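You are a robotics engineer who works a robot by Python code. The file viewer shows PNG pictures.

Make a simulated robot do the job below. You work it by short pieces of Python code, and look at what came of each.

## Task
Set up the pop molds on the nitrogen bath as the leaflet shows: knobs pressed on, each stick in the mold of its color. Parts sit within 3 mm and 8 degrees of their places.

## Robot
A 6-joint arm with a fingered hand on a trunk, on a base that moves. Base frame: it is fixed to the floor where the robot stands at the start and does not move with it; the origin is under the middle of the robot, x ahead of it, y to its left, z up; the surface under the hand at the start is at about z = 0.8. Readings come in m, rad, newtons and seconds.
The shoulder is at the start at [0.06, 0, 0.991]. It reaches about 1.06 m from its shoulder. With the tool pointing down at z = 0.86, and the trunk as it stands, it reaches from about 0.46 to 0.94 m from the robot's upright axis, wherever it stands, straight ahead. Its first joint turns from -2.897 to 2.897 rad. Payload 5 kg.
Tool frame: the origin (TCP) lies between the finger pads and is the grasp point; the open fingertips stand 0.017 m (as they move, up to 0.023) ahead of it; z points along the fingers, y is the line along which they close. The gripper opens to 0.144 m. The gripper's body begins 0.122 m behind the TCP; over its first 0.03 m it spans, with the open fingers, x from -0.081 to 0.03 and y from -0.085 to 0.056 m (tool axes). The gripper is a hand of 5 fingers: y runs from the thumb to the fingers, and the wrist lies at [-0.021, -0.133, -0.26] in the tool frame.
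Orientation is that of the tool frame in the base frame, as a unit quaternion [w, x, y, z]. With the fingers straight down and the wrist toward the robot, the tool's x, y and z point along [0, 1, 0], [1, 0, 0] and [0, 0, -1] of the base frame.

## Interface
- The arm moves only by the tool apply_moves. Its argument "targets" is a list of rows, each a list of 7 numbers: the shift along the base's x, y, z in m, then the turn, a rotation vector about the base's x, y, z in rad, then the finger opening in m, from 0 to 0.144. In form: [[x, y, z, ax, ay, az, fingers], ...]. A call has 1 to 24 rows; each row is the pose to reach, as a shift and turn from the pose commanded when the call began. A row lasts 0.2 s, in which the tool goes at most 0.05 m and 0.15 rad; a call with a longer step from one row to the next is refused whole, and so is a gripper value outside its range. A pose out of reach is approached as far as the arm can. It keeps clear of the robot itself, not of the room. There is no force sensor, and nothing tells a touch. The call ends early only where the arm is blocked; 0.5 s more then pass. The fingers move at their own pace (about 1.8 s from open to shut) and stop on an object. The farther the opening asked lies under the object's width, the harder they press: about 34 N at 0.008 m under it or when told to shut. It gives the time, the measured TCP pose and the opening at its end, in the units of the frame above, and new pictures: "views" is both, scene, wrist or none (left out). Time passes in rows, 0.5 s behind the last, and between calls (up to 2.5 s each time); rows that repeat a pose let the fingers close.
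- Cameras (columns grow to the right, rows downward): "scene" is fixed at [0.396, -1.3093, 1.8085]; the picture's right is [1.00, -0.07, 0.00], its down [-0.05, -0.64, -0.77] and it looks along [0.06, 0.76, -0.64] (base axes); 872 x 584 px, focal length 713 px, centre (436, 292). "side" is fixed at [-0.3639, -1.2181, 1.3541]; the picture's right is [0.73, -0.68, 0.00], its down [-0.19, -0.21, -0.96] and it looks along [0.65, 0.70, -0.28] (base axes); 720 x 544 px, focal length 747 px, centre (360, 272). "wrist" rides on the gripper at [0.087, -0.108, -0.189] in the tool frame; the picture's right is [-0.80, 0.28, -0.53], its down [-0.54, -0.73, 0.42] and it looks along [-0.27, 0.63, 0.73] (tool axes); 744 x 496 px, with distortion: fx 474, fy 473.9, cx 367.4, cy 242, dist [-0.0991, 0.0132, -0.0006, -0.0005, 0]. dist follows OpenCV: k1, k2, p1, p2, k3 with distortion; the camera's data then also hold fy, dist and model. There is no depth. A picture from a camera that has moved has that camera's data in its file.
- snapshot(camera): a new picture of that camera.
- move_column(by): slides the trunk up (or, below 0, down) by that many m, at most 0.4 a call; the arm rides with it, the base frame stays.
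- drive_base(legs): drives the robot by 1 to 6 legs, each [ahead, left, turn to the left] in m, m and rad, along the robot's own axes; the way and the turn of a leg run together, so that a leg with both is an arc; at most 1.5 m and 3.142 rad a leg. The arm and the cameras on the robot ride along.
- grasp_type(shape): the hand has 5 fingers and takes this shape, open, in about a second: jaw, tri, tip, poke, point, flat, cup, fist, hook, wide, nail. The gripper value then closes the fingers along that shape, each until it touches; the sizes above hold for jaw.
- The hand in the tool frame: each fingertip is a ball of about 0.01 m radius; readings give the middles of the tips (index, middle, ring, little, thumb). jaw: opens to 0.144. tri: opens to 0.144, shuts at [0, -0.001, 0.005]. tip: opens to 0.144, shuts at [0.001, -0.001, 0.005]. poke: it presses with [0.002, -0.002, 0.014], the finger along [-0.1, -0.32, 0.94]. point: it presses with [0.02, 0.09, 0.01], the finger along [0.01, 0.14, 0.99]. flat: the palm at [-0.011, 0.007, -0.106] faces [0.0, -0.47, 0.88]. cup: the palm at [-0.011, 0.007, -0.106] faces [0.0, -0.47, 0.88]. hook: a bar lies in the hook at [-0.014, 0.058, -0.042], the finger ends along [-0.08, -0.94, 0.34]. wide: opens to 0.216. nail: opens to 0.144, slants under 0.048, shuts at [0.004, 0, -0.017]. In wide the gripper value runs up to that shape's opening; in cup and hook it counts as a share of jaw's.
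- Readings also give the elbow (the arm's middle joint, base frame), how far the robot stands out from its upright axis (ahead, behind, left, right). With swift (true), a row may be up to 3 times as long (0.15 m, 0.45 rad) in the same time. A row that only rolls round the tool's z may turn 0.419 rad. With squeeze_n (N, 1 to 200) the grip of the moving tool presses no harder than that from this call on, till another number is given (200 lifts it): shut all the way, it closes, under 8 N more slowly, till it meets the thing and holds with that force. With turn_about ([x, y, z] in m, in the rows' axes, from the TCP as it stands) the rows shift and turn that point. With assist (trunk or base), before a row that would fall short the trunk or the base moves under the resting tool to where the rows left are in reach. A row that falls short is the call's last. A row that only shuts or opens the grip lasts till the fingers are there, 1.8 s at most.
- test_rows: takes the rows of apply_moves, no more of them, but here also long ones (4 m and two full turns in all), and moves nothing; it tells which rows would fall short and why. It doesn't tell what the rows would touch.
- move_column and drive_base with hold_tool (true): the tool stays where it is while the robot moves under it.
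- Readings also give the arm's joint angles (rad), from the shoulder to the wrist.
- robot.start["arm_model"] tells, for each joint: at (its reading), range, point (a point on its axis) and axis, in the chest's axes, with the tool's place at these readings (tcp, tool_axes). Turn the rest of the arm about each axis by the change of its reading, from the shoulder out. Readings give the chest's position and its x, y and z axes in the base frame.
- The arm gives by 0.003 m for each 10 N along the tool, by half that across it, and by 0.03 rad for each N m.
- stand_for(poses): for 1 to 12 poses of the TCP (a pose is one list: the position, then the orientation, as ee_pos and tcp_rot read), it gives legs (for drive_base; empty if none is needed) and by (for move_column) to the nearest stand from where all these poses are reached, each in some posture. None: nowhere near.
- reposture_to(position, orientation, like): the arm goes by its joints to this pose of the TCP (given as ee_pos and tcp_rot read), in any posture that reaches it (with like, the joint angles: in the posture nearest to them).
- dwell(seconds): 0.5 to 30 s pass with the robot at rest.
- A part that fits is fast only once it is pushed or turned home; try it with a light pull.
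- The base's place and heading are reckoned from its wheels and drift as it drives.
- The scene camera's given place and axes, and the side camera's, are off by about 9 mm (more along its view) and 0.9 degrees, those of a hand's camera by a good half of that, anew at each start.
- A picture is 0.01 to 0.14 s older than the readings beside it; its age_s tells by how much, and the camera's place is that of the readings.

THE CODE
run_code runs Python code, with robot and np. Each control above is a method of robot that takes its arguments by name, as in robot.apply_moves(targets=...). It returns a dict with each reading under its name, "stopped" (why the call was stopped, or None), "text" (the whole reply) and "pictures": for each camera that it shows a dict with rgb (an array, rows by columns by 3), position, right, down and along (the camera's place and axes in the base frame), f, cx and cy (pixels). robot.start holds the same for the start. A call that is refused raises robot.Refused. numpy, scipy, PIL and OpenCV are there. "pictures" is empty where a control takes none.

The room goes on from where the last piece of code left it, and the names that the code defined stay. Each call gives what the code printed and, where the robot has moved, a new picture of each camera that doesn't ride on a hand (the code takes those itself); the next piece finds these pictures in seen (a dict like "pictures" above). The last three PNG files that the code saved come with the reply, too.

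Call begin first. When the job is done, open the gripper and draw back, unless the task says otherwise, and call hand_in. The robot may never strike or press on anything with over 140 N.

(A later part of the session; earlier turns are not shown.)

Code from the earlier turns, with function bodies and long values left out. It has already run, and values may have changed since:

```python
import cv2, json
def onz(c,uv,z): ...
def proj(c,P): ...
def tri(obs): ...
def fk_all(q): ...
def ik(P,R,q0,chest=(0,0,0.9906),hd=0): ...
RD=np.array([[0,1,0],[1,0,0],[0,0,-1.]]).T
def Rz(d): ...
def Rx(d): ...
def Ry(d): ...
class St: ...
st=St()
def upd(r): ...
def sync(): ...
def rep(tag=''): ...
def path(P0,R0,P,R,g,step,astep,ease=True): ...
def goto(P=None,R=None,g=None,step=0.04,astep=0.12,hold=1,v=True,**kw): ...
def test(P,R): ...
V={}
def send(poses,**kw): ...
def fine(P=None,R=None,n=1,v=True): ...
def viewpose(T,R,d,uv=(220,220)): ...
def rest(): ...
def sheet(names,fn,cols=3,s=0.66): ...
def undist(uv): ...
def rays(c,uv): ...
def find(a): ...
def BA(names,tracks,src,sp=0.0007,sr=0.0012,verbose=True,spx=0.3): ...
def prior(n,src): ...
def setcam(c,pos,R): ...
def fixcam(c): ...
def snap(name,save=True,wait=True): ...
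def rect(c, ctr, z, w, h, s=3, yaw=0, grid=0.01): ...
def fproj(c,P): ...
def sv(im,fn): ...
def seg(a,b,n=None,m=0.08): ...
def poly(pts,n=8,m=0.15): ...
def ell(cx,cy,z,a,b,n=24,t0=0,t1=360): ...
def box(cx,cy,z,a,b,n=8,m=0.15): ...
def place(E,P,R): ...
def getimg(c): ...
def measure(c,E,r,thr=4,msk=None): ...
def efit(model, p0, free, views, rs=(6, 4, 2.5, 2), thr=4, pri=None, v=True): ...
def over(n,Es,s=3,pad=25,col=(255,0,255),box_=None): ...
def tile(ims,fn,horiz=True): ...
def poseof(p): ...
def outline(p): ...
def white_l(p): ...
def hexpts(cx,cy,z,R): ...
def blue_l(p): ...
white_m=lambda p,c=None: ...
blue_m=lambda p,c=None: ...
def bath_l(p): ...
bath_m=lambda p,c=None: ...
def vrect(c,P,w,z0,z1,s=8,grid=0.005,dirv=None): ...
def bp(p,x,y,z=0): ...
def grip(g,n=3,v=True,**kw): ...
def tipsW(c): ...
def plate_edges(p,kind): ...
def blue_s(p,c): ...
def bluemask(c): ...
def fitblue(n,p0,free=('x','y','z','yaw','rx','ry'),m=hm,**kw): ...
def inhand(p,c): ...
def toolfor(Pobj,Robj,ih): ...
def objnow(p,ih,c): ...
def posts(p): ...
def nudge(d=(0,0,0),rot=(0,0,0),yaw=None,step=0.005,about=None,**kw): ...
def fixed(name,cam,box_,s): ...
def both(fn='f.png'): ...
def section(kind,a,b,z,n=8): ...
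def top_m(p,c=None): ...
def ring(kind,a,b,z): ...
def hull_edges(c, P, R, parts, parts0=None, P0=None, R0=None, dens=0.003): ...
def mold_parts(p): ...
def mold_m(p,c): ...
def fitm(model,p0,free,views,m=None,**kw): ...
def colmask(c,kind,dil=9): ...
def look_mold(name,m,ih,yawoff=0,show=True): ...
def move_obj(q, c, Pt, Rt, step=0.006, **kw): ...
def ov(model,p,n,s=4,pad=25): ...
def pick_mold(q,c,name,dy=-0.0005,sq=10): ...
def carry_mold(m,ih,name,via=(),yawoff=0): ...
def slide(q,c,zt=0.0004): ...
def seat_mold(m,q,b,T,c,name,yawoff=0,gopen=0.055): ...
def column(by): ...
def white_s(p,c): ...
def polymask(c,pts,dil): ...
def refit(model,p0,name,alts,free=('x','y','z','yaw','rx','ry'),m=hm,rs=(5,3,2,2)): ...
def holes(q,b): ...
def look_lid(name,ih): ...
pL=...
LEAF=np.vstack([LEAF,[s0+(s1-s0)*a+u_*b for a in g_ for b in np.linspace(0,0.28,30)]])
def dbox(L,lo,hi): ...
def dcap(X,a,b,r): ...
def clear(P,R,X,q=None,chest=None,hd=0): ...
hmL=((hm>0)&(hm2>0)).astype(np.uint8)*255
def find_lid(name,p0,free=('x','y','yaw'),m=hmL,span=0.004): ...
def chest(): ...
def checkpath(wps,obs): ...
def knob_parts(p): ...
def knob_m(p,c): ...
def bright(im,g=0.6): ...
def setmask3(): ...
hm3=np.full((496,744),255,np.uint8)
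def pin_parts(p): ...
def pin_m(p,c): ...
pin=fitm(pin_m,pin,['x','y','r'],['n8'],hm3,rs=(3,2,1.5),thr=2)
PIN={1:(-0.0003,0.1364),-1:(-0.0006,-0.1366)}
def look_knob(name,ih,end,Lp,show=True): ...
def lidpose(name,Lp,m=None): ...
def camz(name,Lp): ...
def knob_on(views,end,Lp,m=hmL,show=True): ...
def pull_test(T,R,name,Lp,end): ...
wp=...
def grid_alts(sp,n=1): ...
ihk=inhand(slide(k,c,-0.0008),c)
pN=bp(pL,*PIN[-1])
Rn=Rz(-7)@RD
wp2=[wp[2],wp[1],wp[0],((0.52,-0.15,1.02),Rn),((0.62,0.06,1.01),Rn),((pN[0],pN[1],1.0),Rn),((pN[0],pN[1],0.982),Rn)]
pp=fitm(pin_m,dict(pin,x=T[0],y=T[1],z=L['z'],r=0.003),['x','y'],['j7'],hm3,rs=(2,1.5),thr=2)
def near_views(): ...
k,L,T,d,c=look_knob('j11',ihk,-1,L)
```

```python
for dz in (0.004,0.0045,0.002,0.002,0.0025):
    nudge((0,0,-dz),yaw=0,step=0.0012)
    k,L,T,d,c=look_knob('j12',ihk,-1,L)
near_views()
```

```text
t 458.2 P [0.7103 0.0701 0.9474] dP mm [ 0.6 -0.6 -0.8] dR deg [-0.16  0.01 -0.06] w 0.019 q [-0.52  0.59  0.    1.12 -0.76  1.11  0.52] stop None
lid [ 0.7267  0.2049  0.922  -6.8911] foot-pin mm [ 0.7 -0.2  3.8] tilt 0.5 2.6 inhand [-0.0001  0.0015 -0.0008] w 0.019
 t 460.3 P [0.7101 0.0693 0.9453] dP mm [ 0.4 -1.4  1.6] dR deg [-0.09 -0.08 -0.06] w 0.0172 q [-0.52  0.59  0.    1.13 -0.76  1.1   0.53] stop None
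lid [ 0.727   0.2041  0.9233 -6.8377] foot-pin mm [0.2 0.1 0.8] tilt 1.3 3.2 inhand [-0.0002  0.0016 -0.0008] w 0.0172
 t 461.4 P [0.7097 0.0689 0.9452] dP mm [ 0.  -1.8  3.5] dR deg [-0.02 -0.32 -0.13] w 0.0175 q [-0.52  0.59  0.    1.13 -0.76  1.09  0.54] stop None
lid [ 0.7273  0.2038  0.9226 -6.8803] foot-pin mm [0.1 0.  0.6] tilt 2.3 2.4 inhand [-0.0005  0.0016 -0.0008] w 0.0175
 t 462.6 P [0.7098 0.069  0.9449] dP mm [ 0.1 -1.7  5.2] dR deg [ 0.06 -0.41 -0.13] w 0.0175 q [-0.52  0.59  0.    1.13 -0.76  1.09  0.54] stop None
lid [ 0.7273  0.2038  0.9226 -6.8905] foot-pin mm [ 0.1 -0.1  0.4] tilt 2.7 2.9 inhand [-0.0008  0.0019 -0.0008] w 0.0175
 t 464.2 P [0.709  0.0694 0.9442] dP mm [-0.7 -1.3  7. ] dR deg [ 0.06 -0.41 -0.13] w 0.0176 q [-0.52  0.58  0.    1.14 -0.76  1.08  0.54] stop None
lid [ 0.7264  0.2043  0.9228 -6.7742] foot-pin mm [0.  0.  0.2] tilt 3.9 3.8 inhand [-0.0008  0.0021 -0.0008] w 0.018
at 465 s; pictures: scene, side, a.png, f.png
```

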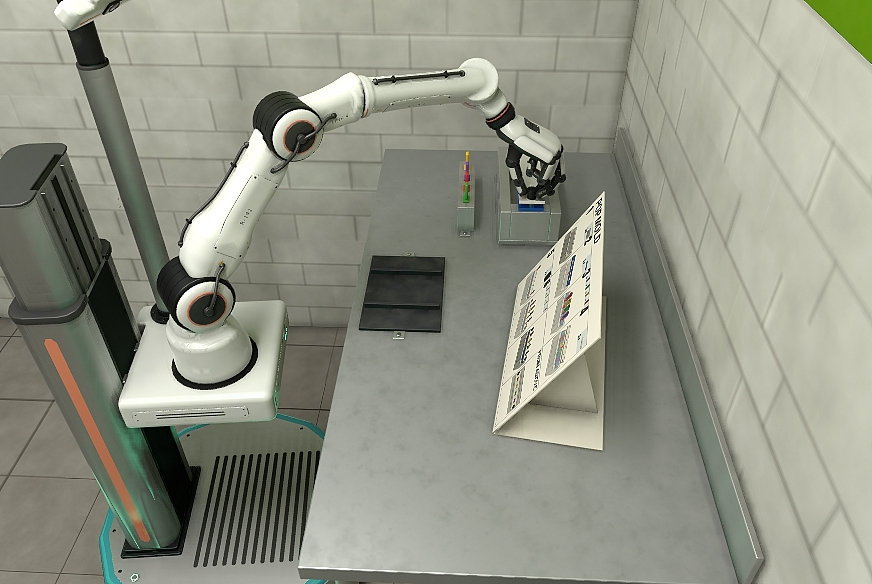

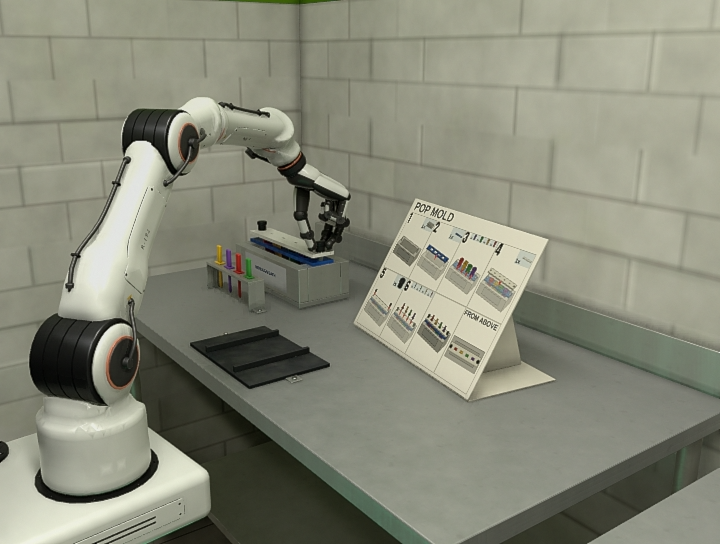

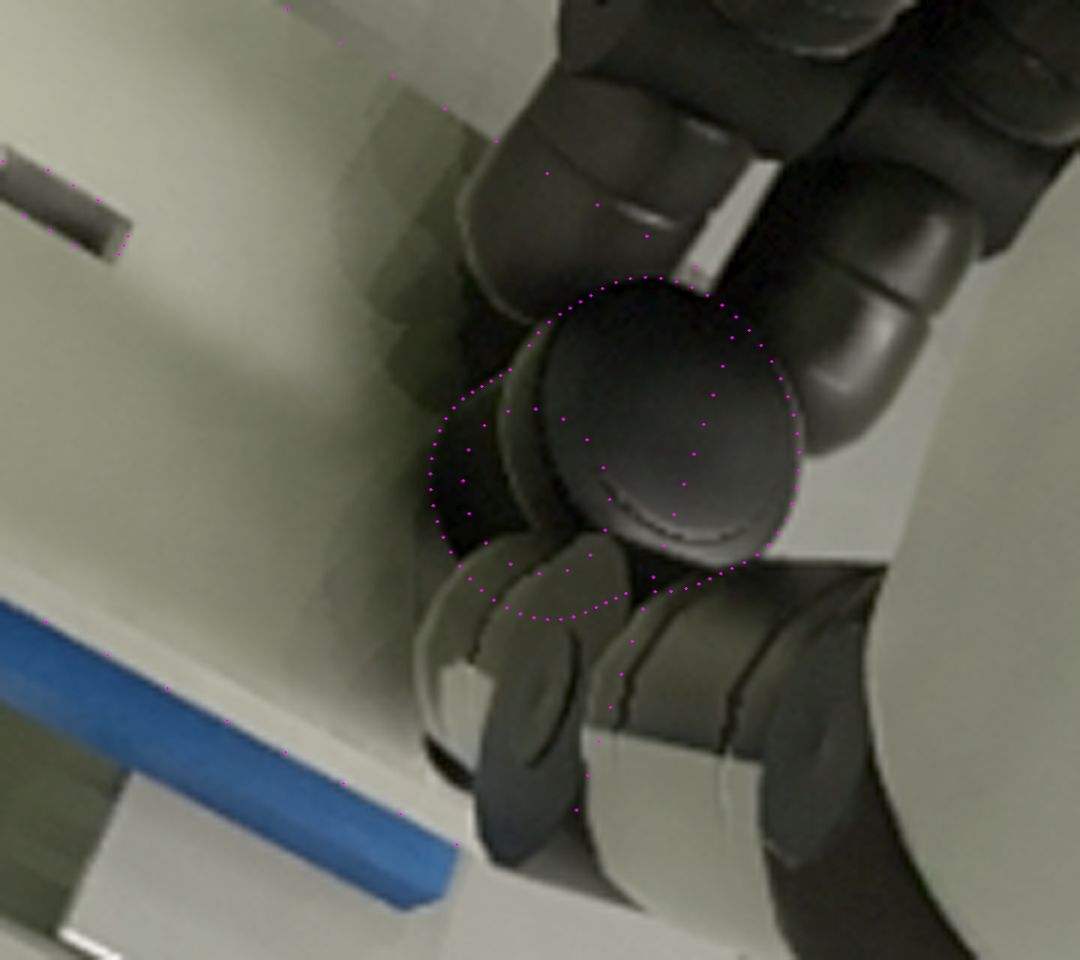

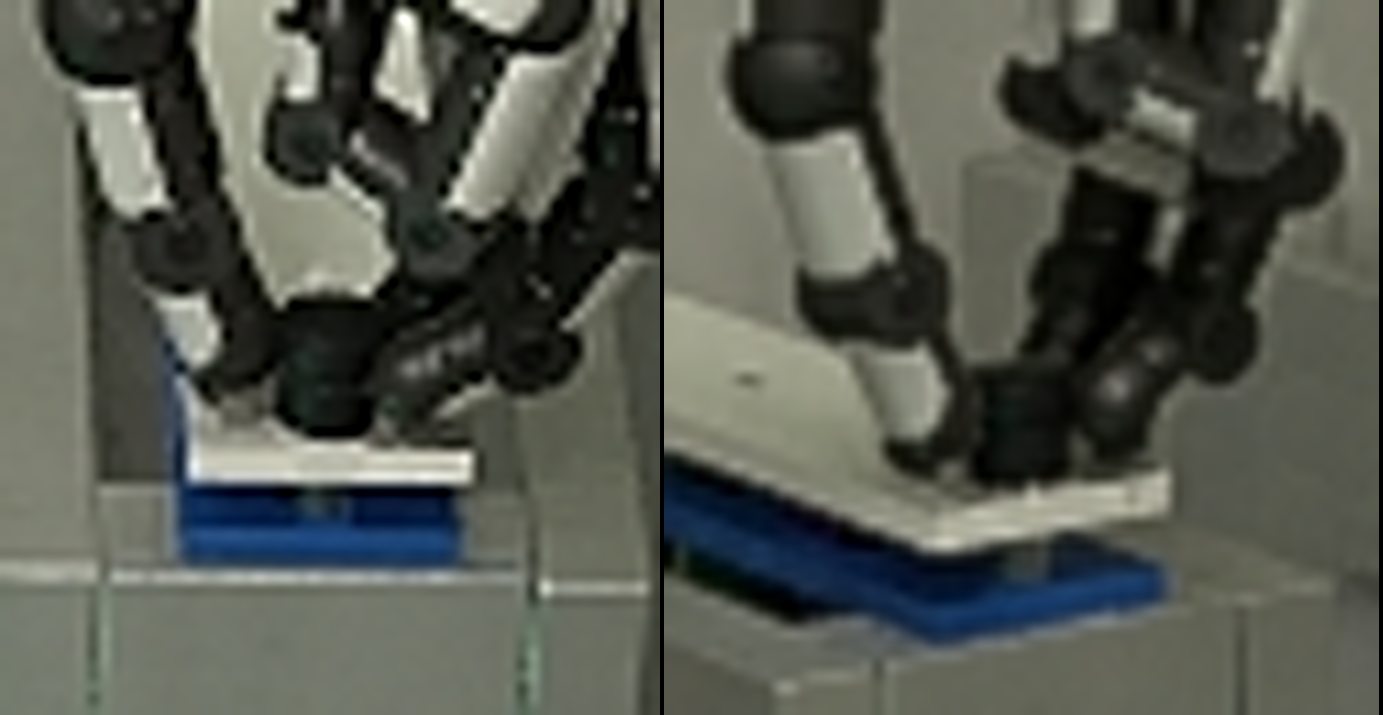

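```python
def shift(a,b,box_):
    x0,y0,x1,y1=box_;A=cv2.cvtColor(a['rgb'],cv2.COLOR_RGB2GRAY).astype(np.float32);B=cv2.cvtColor(b['rgb'],cv2.COLOR_RGB2GRAY).astype(np.float32)
    W=np.eye(2,3,dtype=np.float32);m=np.zeros(A.shape,np.uint8);m[y0:y1,x0:x1]=1
    return cv2.findTransformECC(A,B,W,cv2.MOTION_TRANSLATION,(3,100,1e-5),m,3)[1][:,2].round(2)
nudge((0,0,0.0068),yaw=0,step=0.002);c0=snap('j13',save=False)
L0=fitm(white_s,L,['x','y','z','yaw'],['j13'],hm3,rs=(3,2,2),v=False);h0=c0['mP'][2]-L0['z']
for i in range(4):
    nudge((0,0,0.001),yaw=0,step=0.001);c=snap('j14',save=False)
    L1=fitm(white_s,L0,['x','y','z','yaw'],['j14'],hm3,rs=(3,2,2),v=False)
    print('asked',i+1,'mm; hand rose over lid %.2f mm'%((c['mP'][2]-L1['z']-h0)*1000),'lid px',shift(c0,c,(100,200,290,420)),'knob px',shift(c0,c,(335,325,382,358)))
nudge((0,0,-0.004),yaw=0,step=0.001)
```

```text
t 466.2 P [0.7099 0.0698 0.9446] dP mm [ 0.2 -0.9  0.6] dR deg [-0.17 -0.15 -0.06] w 0.018 q [-0.52  0.59  0.    1.13 -0.76  1.1   0.53] stop None
 t 467.4 P [0.7098 0.0698 0.9447] dP mm [ 0.1 -0.9 -0.3] dR deg [-0.16  0.01 -0.06] w 0.018 q [-0.52  0.59  0.    1.13 -0.76  1.1   0.53] stop None
asked 1 mm; hand rose over lid 0.20 mm lid px [-0.07 -0.14] knob px [-0.64 -0.87]
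 t 468.6 P [0.7096 0.0695 0.945 ] dP mm [-0.1 -1.2 -1. ] dR deg [-0.16  0.01 -0.06] w 0.018 q [-0.52  0.58  0.    1.13 -0.76  1.1   0.53] stop None
asked 2 mm; hand rose over lid 0.32 mm lid px [-0.6  -0.48] knob px [-0.89 -0.  ]
 t 469.8 P [0.7096 0.0695 0.9451] dP mm [-0.1 -1.2 -1.9] dR deg [-0.09 -0.08 -0.06] w 0.0179 q [-0.52  0.58  0.    1.13 -0.76  1.09  0.53] stop None
asked 3 mm; hand rose over lid 0.44 mm lid px [-0.63 -0.41] knob px [-0.91  0.01]
 t 471.0 P [0.7099 0.0689 0.9462] dP mm [ 0.2 -1.8 -1.8] dR deg [-0.16  0.01 -0.06] w 0.0176 q [-0.52  0.58  0.    1.13 -0.76  1.1   0.53] stop None
asked 4 mm; hand rose over lid 0.71 mm lid px [-0.81 -0.45] knob px [-1.17 -0.4 ]
 t 473.2 P [0.7101 0.0689 0.9458] dP mm [ 0.4 -1.8  1.8] dR deg [ 0.07 -0.25  0.03] w 0.0175 q [-0.52  0.58  0.    1.14 -0.76  1.09  0.53] stop None
at 473 s; pictures: scene, side
```

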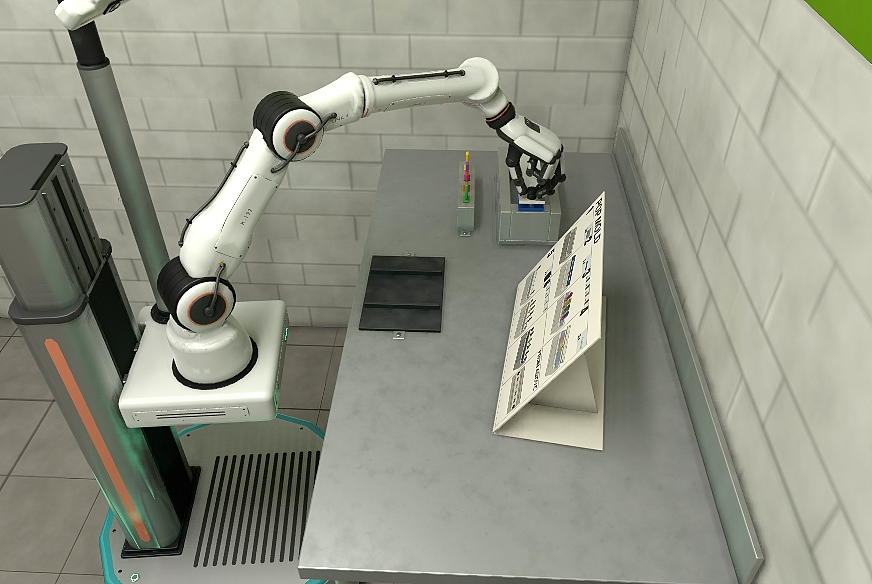

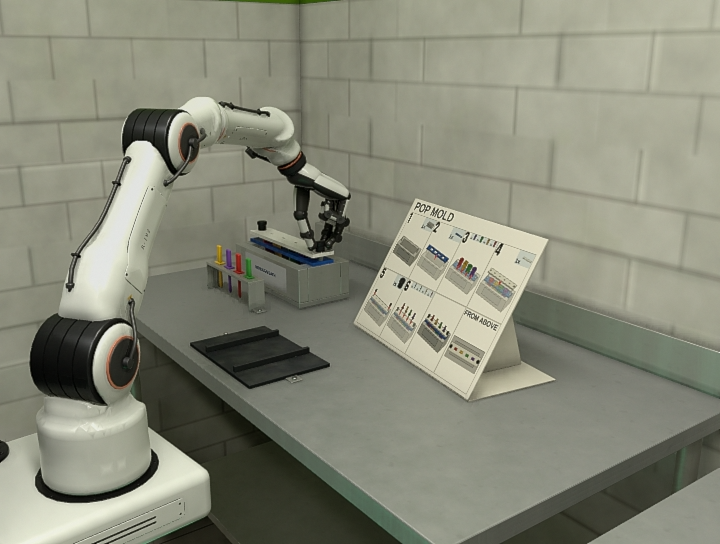

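```python
grip(0.04,n=4)
goto(st.P+[0,0,0.05],step=0.01,v=False)
goto((0.55,-0.12,1.05),Rz(-7)@RD,g=0.06,v=False)
r=upd(robot.drive_base(legs=[[0.0,0.40,0]]));sync();print(r['text'])
Ts=np.array([0.577,0.235,0.87])
for i,(yaw,pit,rol,d_) in enumerate([(-7,20,0,0.33),(-30,-5,0,0.36),(20,-10,0,0.36),(-7,-20,0,0.36)]):
    R=Rz(yaw)@Ry(pit)@Rx(rol)@RD;P=viewpose(Ts,R,d_,(210,210));t=test(P,R);print(P,t[:200])
```

```text
grip 0.04 -> 0.0392 [[0.0127, 0.03, 0.0063], [-0.0127, 0.0298, 0.006], [-0.0349, -0.0101, -0.0794], [-0.0513, -0.0108, -0.0885], [-0.0011, -0.0312, 0.0038]]
time: 483.2
ee_pos: [0.545, 0.2975, 1.0498]
tcp_rot: [0.0, 0.744, 0.668, 0.001]
gripper_width: 0.0581
shape: tri
fingertips: [[0.0125, 0.04, 0.006], [-0.0116, 0.0405, 0.0062], [-0.035, -0.0102, -0.0779], [-0.0513, -0.0108, -0.0885], [-0.0005, -0.0407, 0.0045]]
joint angles: [-0.316, -0.099, 0.0, 1.763, -0.613, 1.058, 0.276]
elbow: [0.0182, 0.1593, 1.3084]
trunk travel left (down, up): [-0.363, 0.227]
robot x, y, heading: [-0.0484, 0.1575, 0.008]
stands out: [0.681, 0.319, 0.319, 0.319]
chest position: [-0.0433, 0.1574, 0.9535]
chest axes: [[1.0, 0.009, -0.0006], [-0.009, 1.0, -0.0007], [0.0006, 0.0007, 1.0]]
[0.5255 0.1439 0.9765] every row is in reach
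fingertips at the last pose, as now bent (base frame): [[0.562, 0.153, 0.958], [0.559, 0.128, 0.958], [0.538, 0.108, 1.054], [0.539, 0.092, 1.064], [0.486, 0.149, 0.988]]
[0.4417 0.2004 0.9732] every row is in reach
fingertips at the last pose, as now bent (base frame): [[0.483, 0.192, 0.972], [0.471, 0.17, 0.972], [0.41, 0.179, 1.051], [0.4, 0.166, 1.061], [0.407, 0.221, 0.967]]
[0.5084 0.1062 0.9641] every row is in reach
fingertips at the last pose, as now bent (base frame): [[0.542, 0.133, 0.966], [0.55, 0.109, 0.966], [0.498, 0.066, 1.04], [0.501, 0.05, 1.05], [0.471, 0.093, 0.954]]
[0.4428 0.1531 0.9438] would fall short: row 1 (row 1: the arm would meet the robot's body; short by 0.053 m and 0.087 rad; no clear posture reaches the last pose from here; it does with the base -0.071 m ahead and 0.071 to
at 483 s; pictures: scene, side
```

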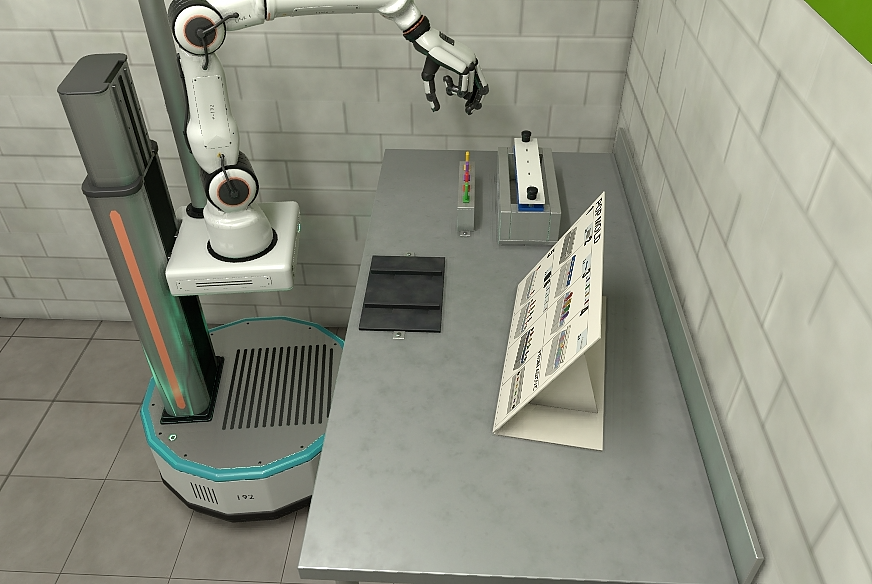

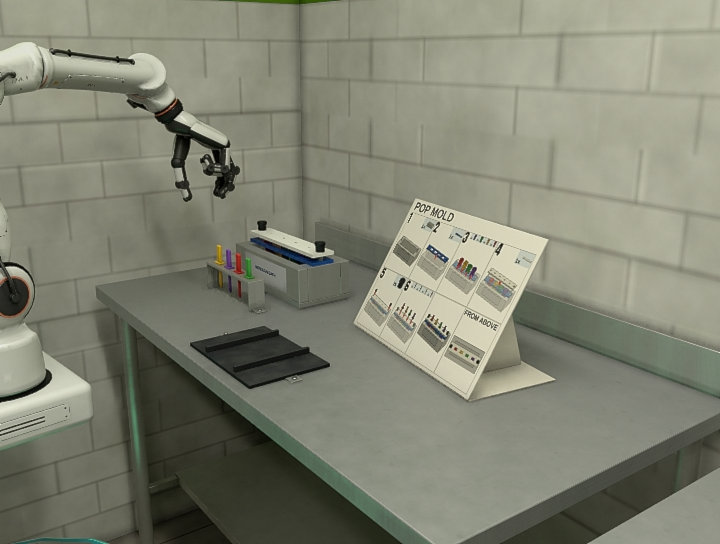

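```python
r=upd(robot.move_column(by=-0.04));sync()
for i,(yaw,pit,rol,d_) in enumerate([(-7,20,0,0.34),(-30,0,0,0.36),(20,-5,0,0.36)]):
    R=Rz(yaw)@Ry(pit)@Rx(rol)@RD;P=viewpose(Ts,R,d_,(210,210));t=test(P,R)
    if t.startswith('every'): goto(P,R);snap('u%d'%i,save=(i!=1))
goto((0.52,0.12,1.0),Rz(-7)@RD,v=False)
r=upd(robot.grasp_type(shape='tip'));st.g=0.144;print(r['gripper_width'],r['fingertips'])
for g in [0.06,0.03,0.02,0.008]: grip(g,squeeze_n=10)
snap('tp')
grip(0.028)
```

```text
t 486.2 P [0.5219 0.1445 0.9872] dP mm [-1.3  0.6  0.9] dR deg [-0.05  0.24  0.1 ] w 0.0581 q [ 0.07  0.05  0.    1.59 -0.43  1.43 -0.35] stop None
 t 488.6 P [0.4489 0.1975 0.9831] dP mm [-0.9  1.8  1.6] dR deg [-0.18 -0.37  0.16] w 0.0581 q [-0.27 -0.38  0.    2.08 -0.87  1.19  0.66] stop None
 t 491.9 P [0.5158 0.1093 0.9733] dP mm [-0.7  0.2  0.1] dR deg [ 0.02 -0.02  0.14] w 0.0581 q [ 0.33 -0.18  0.    1.97  0.34  0.98 -1.23] stop None
0.1364 [[0.0015, 0.0814, 0.0039], [-0.0123, -0.0054, -0.0613], [-0.035, -0.0102, -0.0779], [-0.0514, -0.0105, -0.0869], [-0.0007, -0.0826, 0.0028]]
grip 0.06 -> 0.0591 [[-0.0005, 0.04, 0.0066], [-0.0123, -0.0052, -0.0674], [-0.035, -0.0102, -0.0779], [-0.052, -0.0121, -0.0866], [0.0003, -0.0413, 0.0036]]
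grip 0.03 -> 0.0285 [[0.0001, 0.0251, 0.0057], [-0.0123, -0.0052, -0.0674], [-0.035, -0.01, -0.0795], [-0.0522, -0.0112, -0.0869], [0.0001, -0.0252, 0.0043]]
grip 0.02 -> 0.0182 [[0.0014, 0.0186, 0.0043], [-0.0118, -0.0061, -0.0677], [-0.035, -0.01, -0.0795], [-0.0516, -0.0108, -0.0883], [0.0002, -0.0195, 0.0037]]
grip 0.008 -> 0.0064 [[0.0007, 0.0133, 0.0058], [-0.0119, -0.0054, -0.0682], [-0.0354, -0.0101, -0.08], [-0.0529, -0.0124, -0.0891], [0.0, -0.0136, 0.004]]
grip 0.028 -> 0.0243 [[0.0007, 0.0222, 0.0057], [-0.0122, -0.0065, -0.0661], [-0.0356, -0.0104, -0.0774], [-0.0516, -0.0116, -0.0873], [-0.0001, -0.0252, 0.0048]]
at 504 s; pictures: scene, side, u0.png, u2.png, tp.png
```

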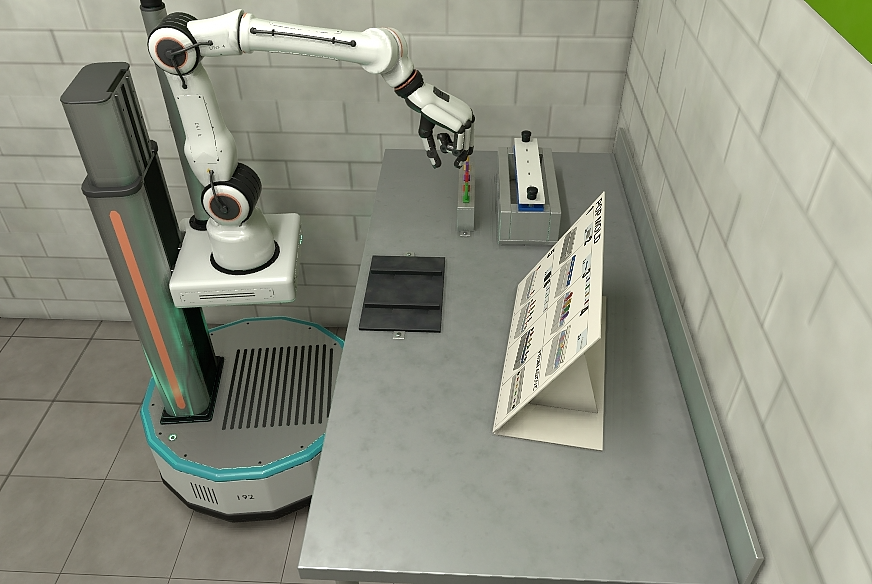

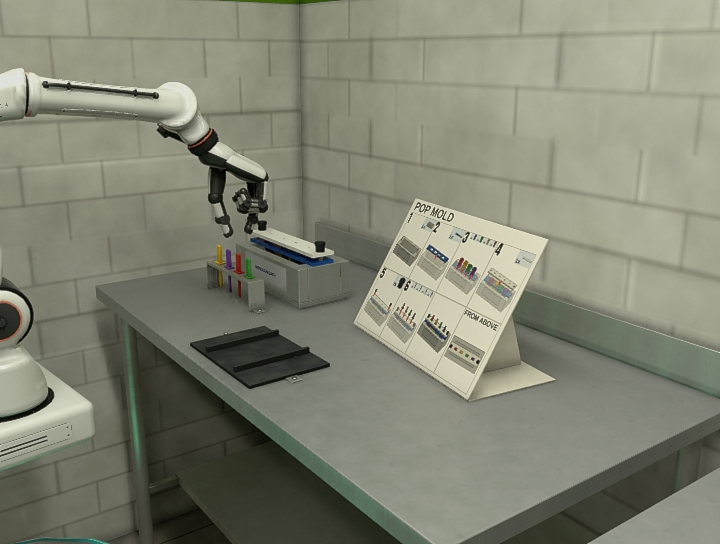

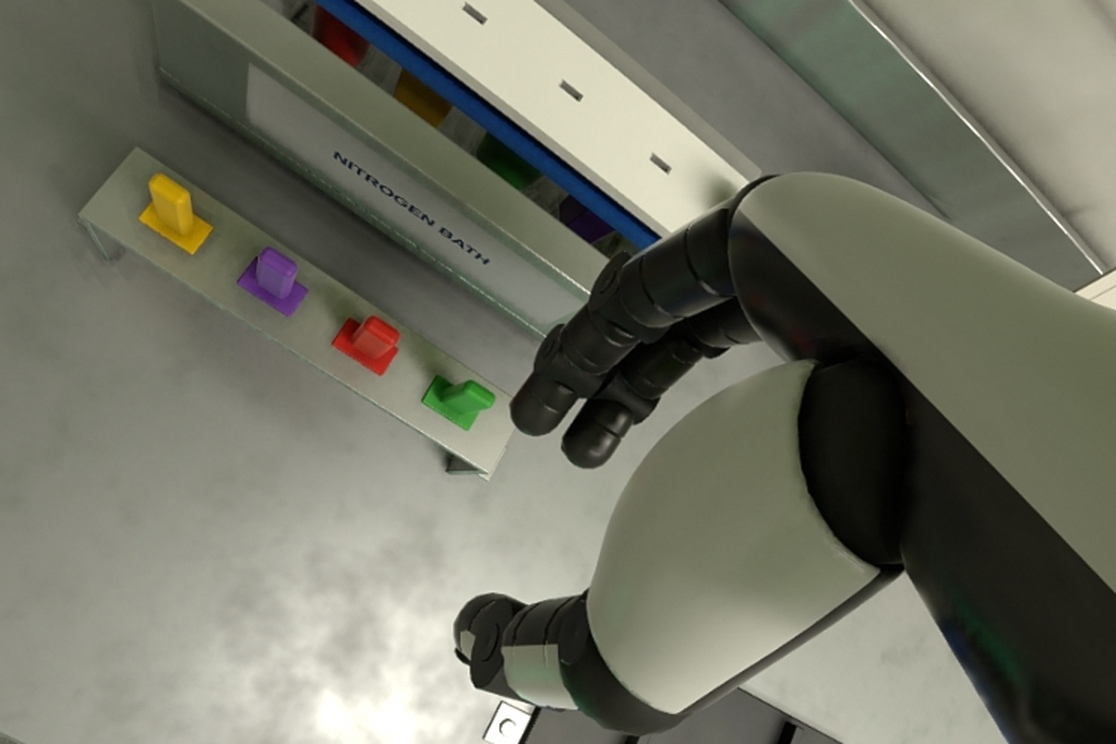

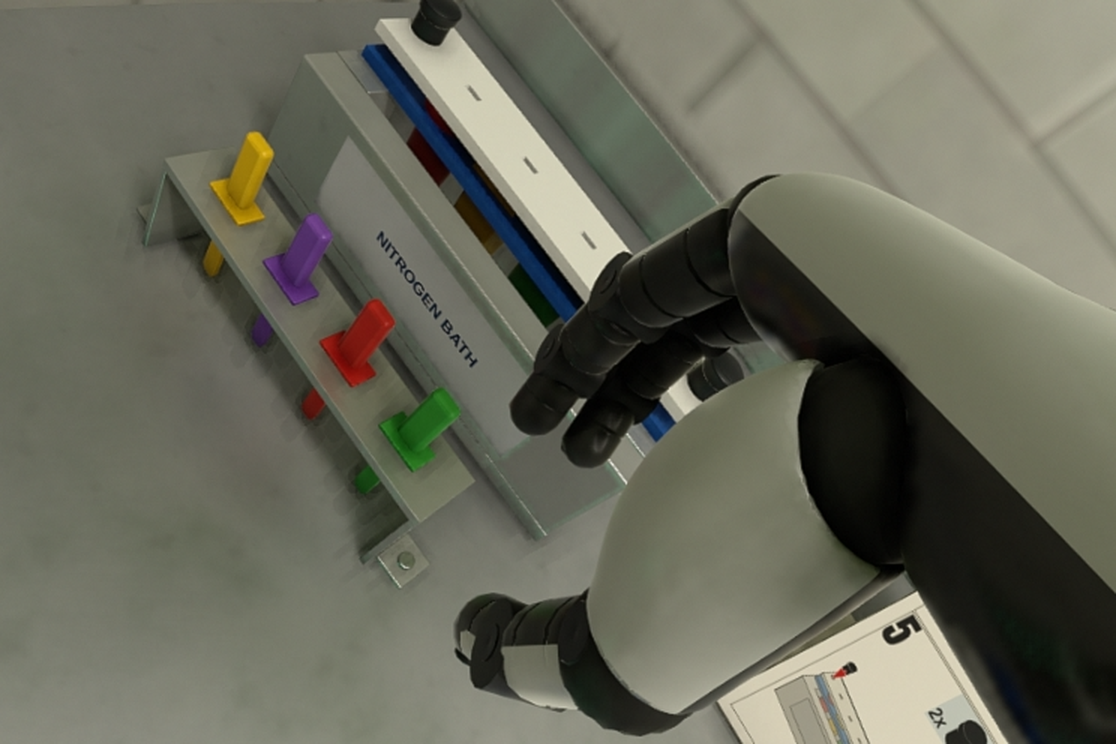

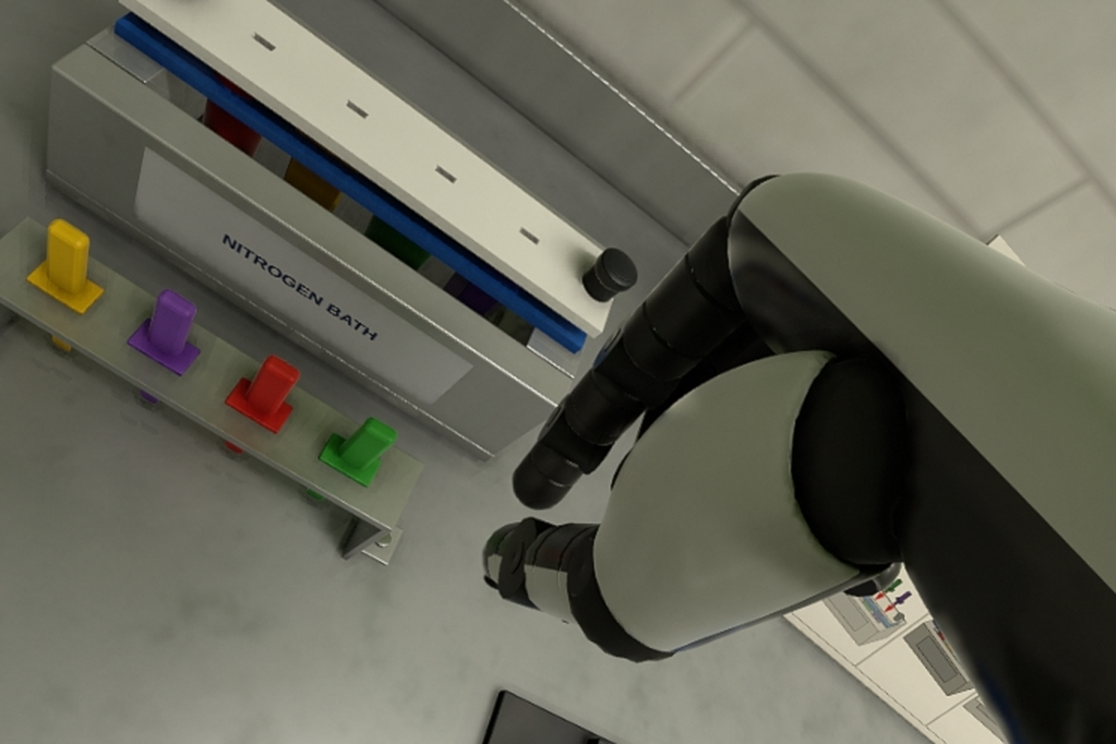

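```python
s=1/1.5
G={}
for col,a,b_,t_ in [('yellow',(176,228),(237,201),(65,286)),('purple',(273,287),(291,277),(165,346)),('red',(366,345),(348,359),(260,405)),('green',(450,403),(407,440),(351,459))]:
    G[col],e=tri([(V['u0'],(a[0]*s,a[1]*s)),(V['u2'],(b_[0]*s,b_[1]*s)),(V['tp'],(t_[0]*s,t_[1]*s))]);print(col,G[col],e)
def rbox(a,b,z0,z1,r,rt=None):
    rt=r if rt is None else rt
    def rr(a,b,r,z):
        return [(sx*(a-r+r*np.cos(t)),sy*(b-r+r*np.sin(t)),z) for sx in(1,-1) for sy in (1,-1) for t in np.radians([0,30,60,90])]
    return np.array(rr(a,b,r,z0)+rr(a,b,r,z1-rt)+rr(a-rt*0.29,b-rt*0.29,max(r-rt*0.29,1e-4),z1-rt*0.29)+rr(a-rt,b-rt,max(r-rt,1e-4),z1))
def blade(p):
    L=p['bl'];a=p['ba'];b=p['bb'];t=p['tp']
    return np.array([(sx*a,sy*b,z) for sx in(1,-1) for sy in(1,-1) for z in (0,-L+0.002)]+[(sx*a*0.5,sy*(b-t),-L) for sx in(1,-1) for sy in(1,-1)])
def stick_parts(p,bl=False):
    P=[rbox(p['ga'],p['gb'],0,p['gh'],0.0004),rbox(p['ha'],p['hb'],p['gh'],p['hh'],0.0025)]
    return P+[blade(p)] if bl else P
def stick_m(p,c):
    p0=c['p_vis'];return hull_edges(c,*poseof(p),stick_parts(p),stick_parts(p0),*poseof(p0),dens=0.0015)
def stick_full(p,c):
    p0=c['p_vis'];return hull_edges(c,*poseof(p),stick_parts(p,1),stick_parts(p0,1),*poseof(p0),dens=0.0015)
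hm4=np.full((496,744),255,np.uint8)
cv2.fillPoly(hm4,[(np.array([(635,700),(675,630),(690,560),(800,420),(1020,215),(1150,220),(1488,380),(1488,992),(1320,992),(1190,800),(1110,830),(860,905),(750,855),(650,810),(630,740)])/2).astype(np.int32)],0)
sk0=dict(yaw=-7,rx=0,ry=0,ga=0.008,gb=0.013,gh=0.0025,ha=0.004,hb=0.008,hh=0.04,bl=0.055,ba=0.0015,bb=0.005,tp=0.0015)
uv_=['u0','u1','u2','tp'];SK={}
for col in G:
    q=dict(sk0,x=G[col][0],y=G[col][1],z=G[col][2]-0.002)
    q=fitm(stick_m,q,['x','y','z','yaw','hh'],uv_,hmL,rs=(5,3),v=False)
    for _ in range(2): q=fitm(stick_m,q,['x','y','z','yaw','hh','ga','gb','gh','ha','hb','rx','ry'],uv_,hmL,rs=(3,2),v=_)
    SK[col]=q
tile([ov(stick_m,SK[col],n,5,12) for col in ('purple','yellow') for n in ('u0','u1','u2')],'a.png')
tile([vrect(n,poseof(SK[col])[0],0.036,0.79,0.925,7,dirv=Rz(-6.9)@[0,-1,0]) for n,col in (('p1','yellow'),('p1','purple'),('p1','red'),('m2','red'),('u1','red'))],'b.png')
```

```text
yellow [0.583  0.3077 0.8742] [0.0003, 0.0004, 0.0006]
purple [0.5792 0.2594 0.8722] [0.0001, 0.0001, 0.0001]
red [0.5749 0.2099 0.8686] [0.0001, 0.0001, 0.0002]
green [0.5673 0.1609 0.8715] [0.0008, 0.0003, 0.0005]
{'x': 0.5848, 'y': 0.309, 'z': 0.8718, 'yaw': -6.449, 'hh': 0.0437, 'ga': 0.0072, 'gb': 0.0133, 'gh': 0.0022, 'ha': 0.0037, 'hb': 0.0077, 'rx': 0.5021, 'ry': -0.2582} n 396 med 0.22
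{'x': 0.5792, 'y': 0.2597, 'z': 0.8703, 'yaw': -5.7888, 'hh': 0.0451, 'ga': 0.0075, 'gb': 0.0138, 'gh': 0.0028, 'ha': 0.0041, 'hb': 0.0074, 'rx': 0.9885, 'ry': -1.8152} n 397 med 0.31
{'x': 0.573, 'y': 0.2102, 'z': 0.8697, 'yaw': -7.2098, 'hh': 0.0447, 'ga': 0.0072, 'gb': 0.0135, 'gh': 0.0041, 'ha': 0.0041, 'hb': 0.0076, 'rx': -0.1584, 'ry': -0.1608} n 390 med 0.27
{'x': 0.5674, 'y': 0.1608, 'z': 0.8693, 'yaw': -6.9013, 'hh': 0.0442, 'ga': 0.0076, 'gb': 0.0137, 'gh': 0.0032, 'ha': 0.0041, 'hb': 0.0075, 'rx': -0.0181, 'ry': 0.3306} n 382 med 0.31
at 504 s; pictures: b.png
```

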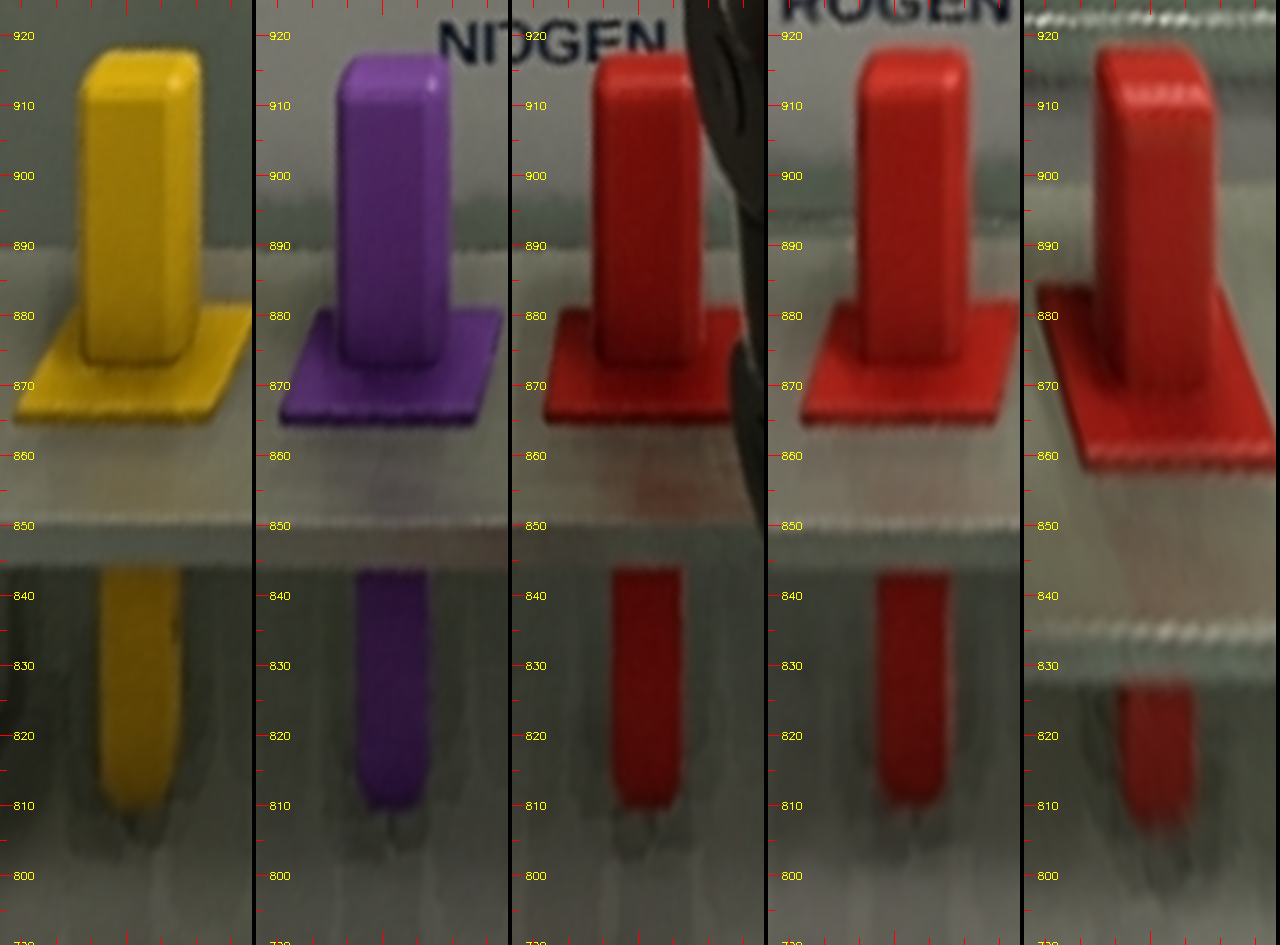

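```python
sk0.update(ga=0.0075,gb=0.0138,gh=0.003,ha=0.004,hb=0.0075,hh=0.045,bl=0.060,ba=0.0015,bb=0.005,tp=0.002)
def blade(p):
    L=p['bl'];a=p['ba'];b=p['bb'];t=p['tp']
    return np.array([(sx*a,sy*b,z) for sx in(1,-1) for sy in(1,-1) for z in (0,-L+0.005)]+[(sx*a*0.5,sy*(b-t),-L) for sx in(1,-1) for sy in(1,-1)])
for col in SK:
    SK[col]=fitm(stick_m,dict(sk0,x=SK[col]['x'],y=SK[col]['y'],z=0.87),['x','y','z','yaw'],uv_,hmL,rs=(3,2,2))
def handmask(c,thr=55):
    return hm4
hm5=np.full((496,744),255,np.uint8)
cv2.fillPoly(hm5,[(np.array([(622,740),(690,715),(790,715),(800,650),(730,650),(680,620),(690,540),(800,390),(1020,215),(1150,220),(1488,380),(1488,992),(1320,992),(1190,800),(1110,830),(860,925),(750,875),(640,830)])/2).astype(np.int32)],0)
def approach_stick(col):
    q=SK[col];R=Rz(-6.9)@RD
    goto((q['x'],q['y'],0.965),R,g=0.028,v=False)
    goto((q['x'],q['y'],0.936),step=0.01,v=False);c=snap(col+'0',save=False)
    q=fitm(stick_m,dict(q,z=0.87),['x','y'],[col+'0'],hm5,rs=(4,3,2));a1=ov(stick_m,q,col+'0',6,30)
    d=np.array([q['x'],q['y'],0.908])+R@[-0.0003,0.0005,0]-c['mP']
    goto(st.P+d,step=0.006,v=False);c=snap(col+'1',save=False)
    q=fitm(stick_m,q,['x','y'],[col+'1'],hm5,rs=(4,3,2));print(inhand(q,c)[0],st.last['fingertips'][0],st.last['fingertips'][4])
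    tile([a1,ov(stick_m,q,col+'1',6,30)],'a.png');return q,c
q,c=approach_stick('purple')
```

```text
{'x': 0.5848, 'y': 0.3087, 'z': 0.8718, 'yaw': -7.1957} n 398 med 0.44
{'x': 0.5789, 'y': 0.2595, 'z': 0.8704, 'yaw': -6.021} n 393 med 0.44
{'x': 0.5733, 'y': 0.2103, 'z': 0.8695, 'yaw': -7.1579} n 394 med 0.35
{'x': 0.5675, 'y': 0.1608, 'z': 0.869, 'yaw': -7.102} n 392 med 0.34
{'x': 0.5792, 'y': 0.2609} n 70 med 0.19
{'x': 0.5792, 'y': 0.2607} n 74 med 0.17
[ 0.0013 -0.0003  0.0358] [0.0007, 0.0222, 0.0057] [-0.0001, -0.0252, 0.0048]
at 510 s; pictures: scene, side, a.png
```

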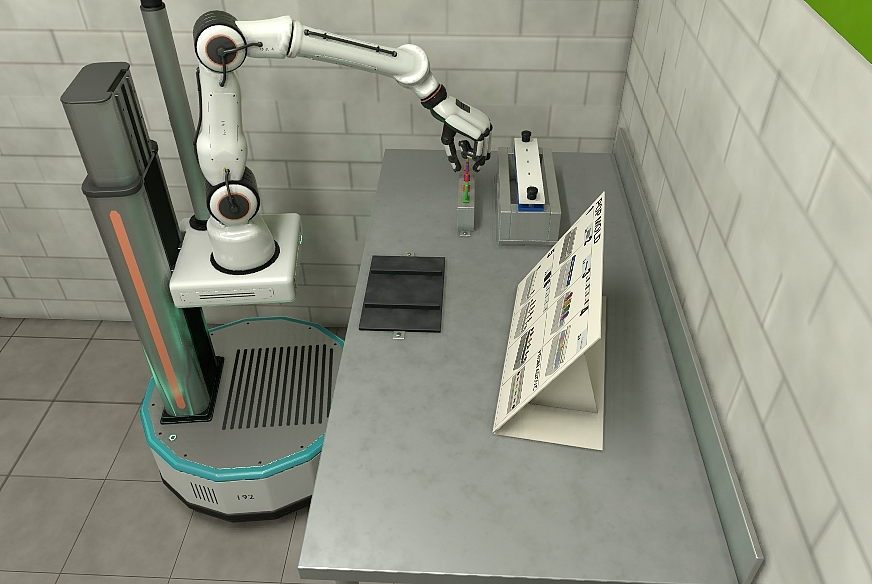

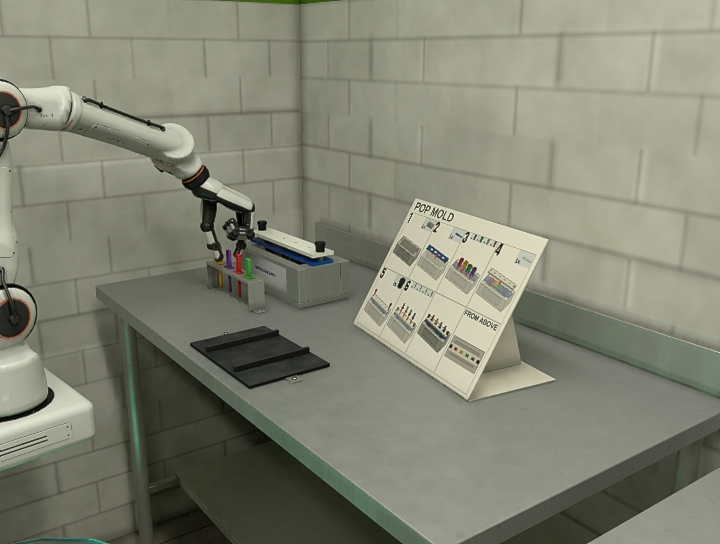

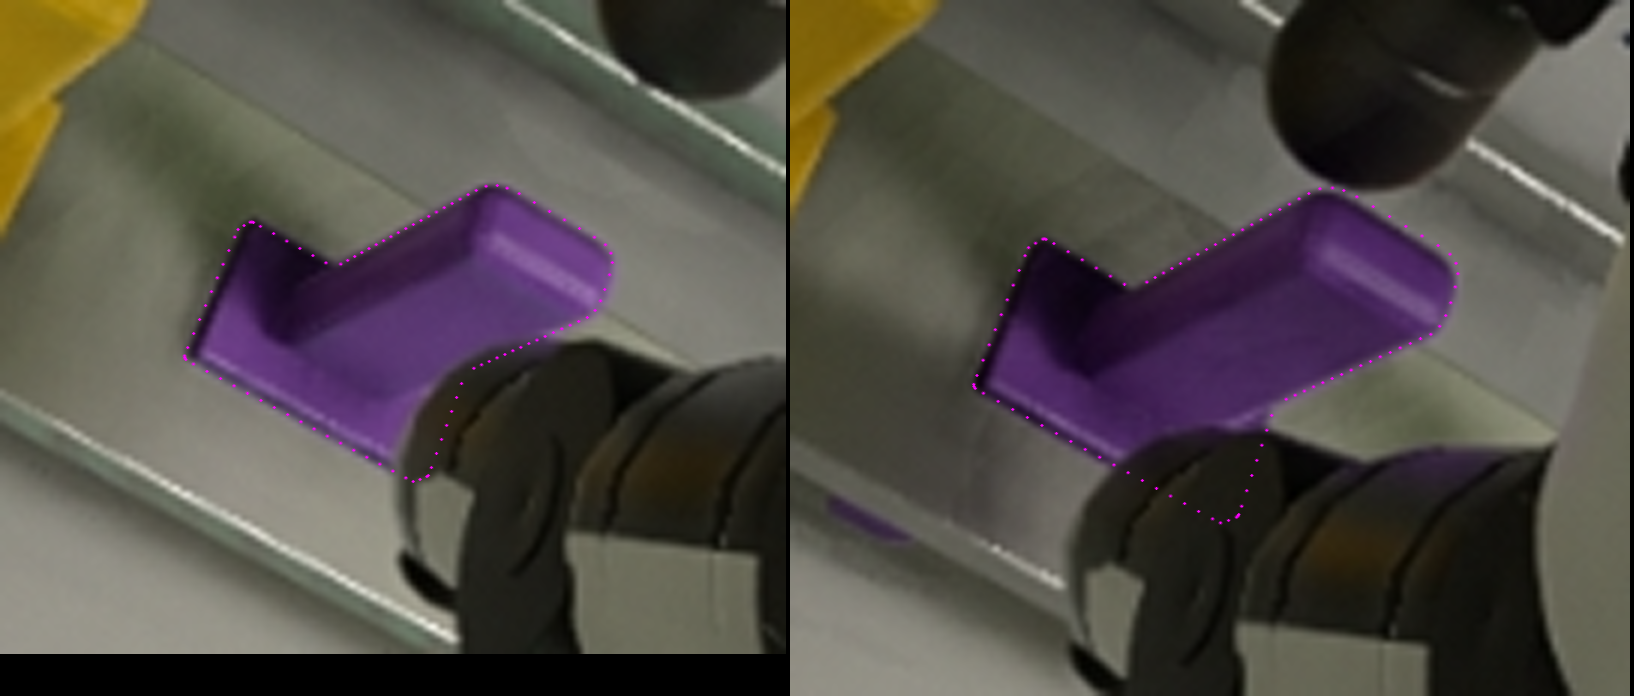

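```python
import inspect
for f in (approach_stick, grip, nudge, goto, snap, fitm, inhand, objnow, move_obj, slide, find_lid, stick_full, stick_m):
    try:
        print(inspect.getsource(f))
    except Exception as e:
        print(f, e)
print(st['P'], st['g'], q)
snap('a',True)
```

```text
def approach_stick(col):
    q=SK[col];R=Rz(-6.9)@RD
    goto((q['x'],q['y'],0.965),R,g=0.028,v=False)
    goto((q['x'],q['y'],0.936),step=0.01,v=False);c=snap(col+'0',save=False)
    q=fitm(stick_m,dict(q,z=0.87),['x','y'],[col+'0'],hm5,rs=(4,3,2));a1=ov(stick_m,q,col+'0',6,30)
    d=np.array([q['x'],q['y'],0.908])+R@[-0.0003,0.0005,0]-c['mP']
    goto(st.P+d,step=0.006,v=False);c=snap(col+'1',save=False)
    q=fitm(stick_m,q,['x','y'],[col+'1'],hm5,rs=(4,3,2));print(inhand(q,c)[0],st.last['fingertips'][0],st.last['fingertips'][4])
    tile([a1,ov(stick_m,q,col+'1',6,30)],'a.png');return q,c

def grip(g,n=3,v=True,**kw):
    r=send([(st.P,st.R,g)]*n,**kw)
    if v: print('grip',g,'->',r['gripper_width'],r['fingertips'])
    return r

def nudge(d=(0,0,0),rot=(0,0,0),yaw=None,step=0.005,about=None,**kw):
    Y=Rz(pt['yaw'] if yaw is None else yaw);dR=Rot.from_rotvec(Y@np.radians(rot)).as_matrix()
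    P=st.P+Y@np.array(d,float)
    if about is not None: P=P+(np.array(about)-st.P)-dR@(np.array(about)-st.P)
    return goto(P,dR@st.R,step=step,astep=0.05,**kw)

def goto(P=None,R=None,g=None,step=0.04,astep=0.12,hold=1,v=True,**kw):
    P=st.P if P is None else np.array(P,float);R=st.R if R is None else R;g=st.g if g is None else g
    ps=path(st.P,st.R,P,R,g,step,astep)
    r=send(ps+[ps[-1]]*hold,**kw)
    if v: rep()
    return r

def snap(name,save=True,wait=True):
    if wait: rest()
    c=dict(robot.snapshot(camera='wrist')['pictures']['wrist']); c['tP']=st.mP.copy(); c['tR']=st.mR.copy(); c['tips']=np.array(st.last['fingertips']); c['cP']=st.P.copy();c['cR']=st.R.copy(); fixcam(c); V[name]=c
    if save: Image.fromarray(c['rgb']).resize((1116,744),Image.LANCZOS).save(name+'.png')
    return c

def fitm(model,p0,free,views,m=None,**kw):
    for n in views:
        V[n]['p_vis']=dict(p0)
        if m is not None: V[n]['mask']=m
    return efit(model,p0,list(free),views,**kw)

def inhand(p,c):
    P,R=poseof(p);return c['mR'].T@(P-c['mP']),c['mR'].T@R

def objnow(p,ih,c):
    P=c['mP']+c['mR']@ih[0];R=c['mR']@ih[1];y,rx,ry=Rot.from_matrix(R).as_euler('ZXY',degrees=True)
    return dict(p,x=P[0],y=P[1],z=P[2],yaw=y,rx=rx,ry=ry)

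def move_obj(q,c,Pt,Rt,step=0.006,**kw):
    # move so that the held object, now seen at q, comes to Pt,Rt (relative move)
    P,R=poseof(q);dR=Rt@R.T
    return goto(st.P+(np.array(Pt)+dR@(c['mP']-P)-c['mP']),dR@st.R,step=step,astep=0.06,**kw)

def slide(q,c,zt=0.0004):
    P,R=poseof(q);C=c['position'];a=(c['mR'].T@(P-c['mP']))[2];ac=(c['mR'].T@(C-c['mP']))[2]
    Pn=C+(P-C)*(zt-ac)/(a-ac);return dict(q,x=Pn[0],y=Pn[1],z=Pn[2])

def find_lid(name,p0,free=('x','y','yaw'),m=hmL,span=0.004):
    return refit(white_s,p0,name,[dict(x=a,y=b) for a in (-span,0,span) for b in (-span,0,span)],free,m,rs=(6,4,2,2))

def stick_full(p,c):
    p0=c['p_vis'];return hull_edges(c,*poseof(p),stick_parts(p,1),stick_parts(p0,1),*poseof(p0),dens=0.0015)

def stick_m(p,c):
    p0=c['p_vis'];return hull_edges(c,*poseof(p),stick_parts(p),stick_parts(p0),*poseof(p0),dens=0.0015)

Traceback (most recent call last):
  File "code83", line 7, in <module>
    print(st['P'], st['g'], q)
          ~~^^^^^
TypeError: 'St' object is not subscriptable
at 510 s; pictures: none, as the robot has not moved
```

```python
print(st.P, st.g, q)
c=snap('a',True)
```

```text
[0.5808 0.259  0.9075] 0.028 {'yaw': -6.020960303203613, 'rx': 0, 'ry': 0, 'ga': 0.0075, 'gb': 0.0138, 'gh': 0.003, 'ha': 0.004, 'hb': 0.0075, 'hh': 0.045, 'bl': 0.06, 'ba': 0.0015, 'bb': 0.005, 'tp': 0.002, 'x': 0.5792319782040068, 'y': 0.2607175405552118, 'z': 0.87}
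at 511 s; pictures: scene, side, a.png
```

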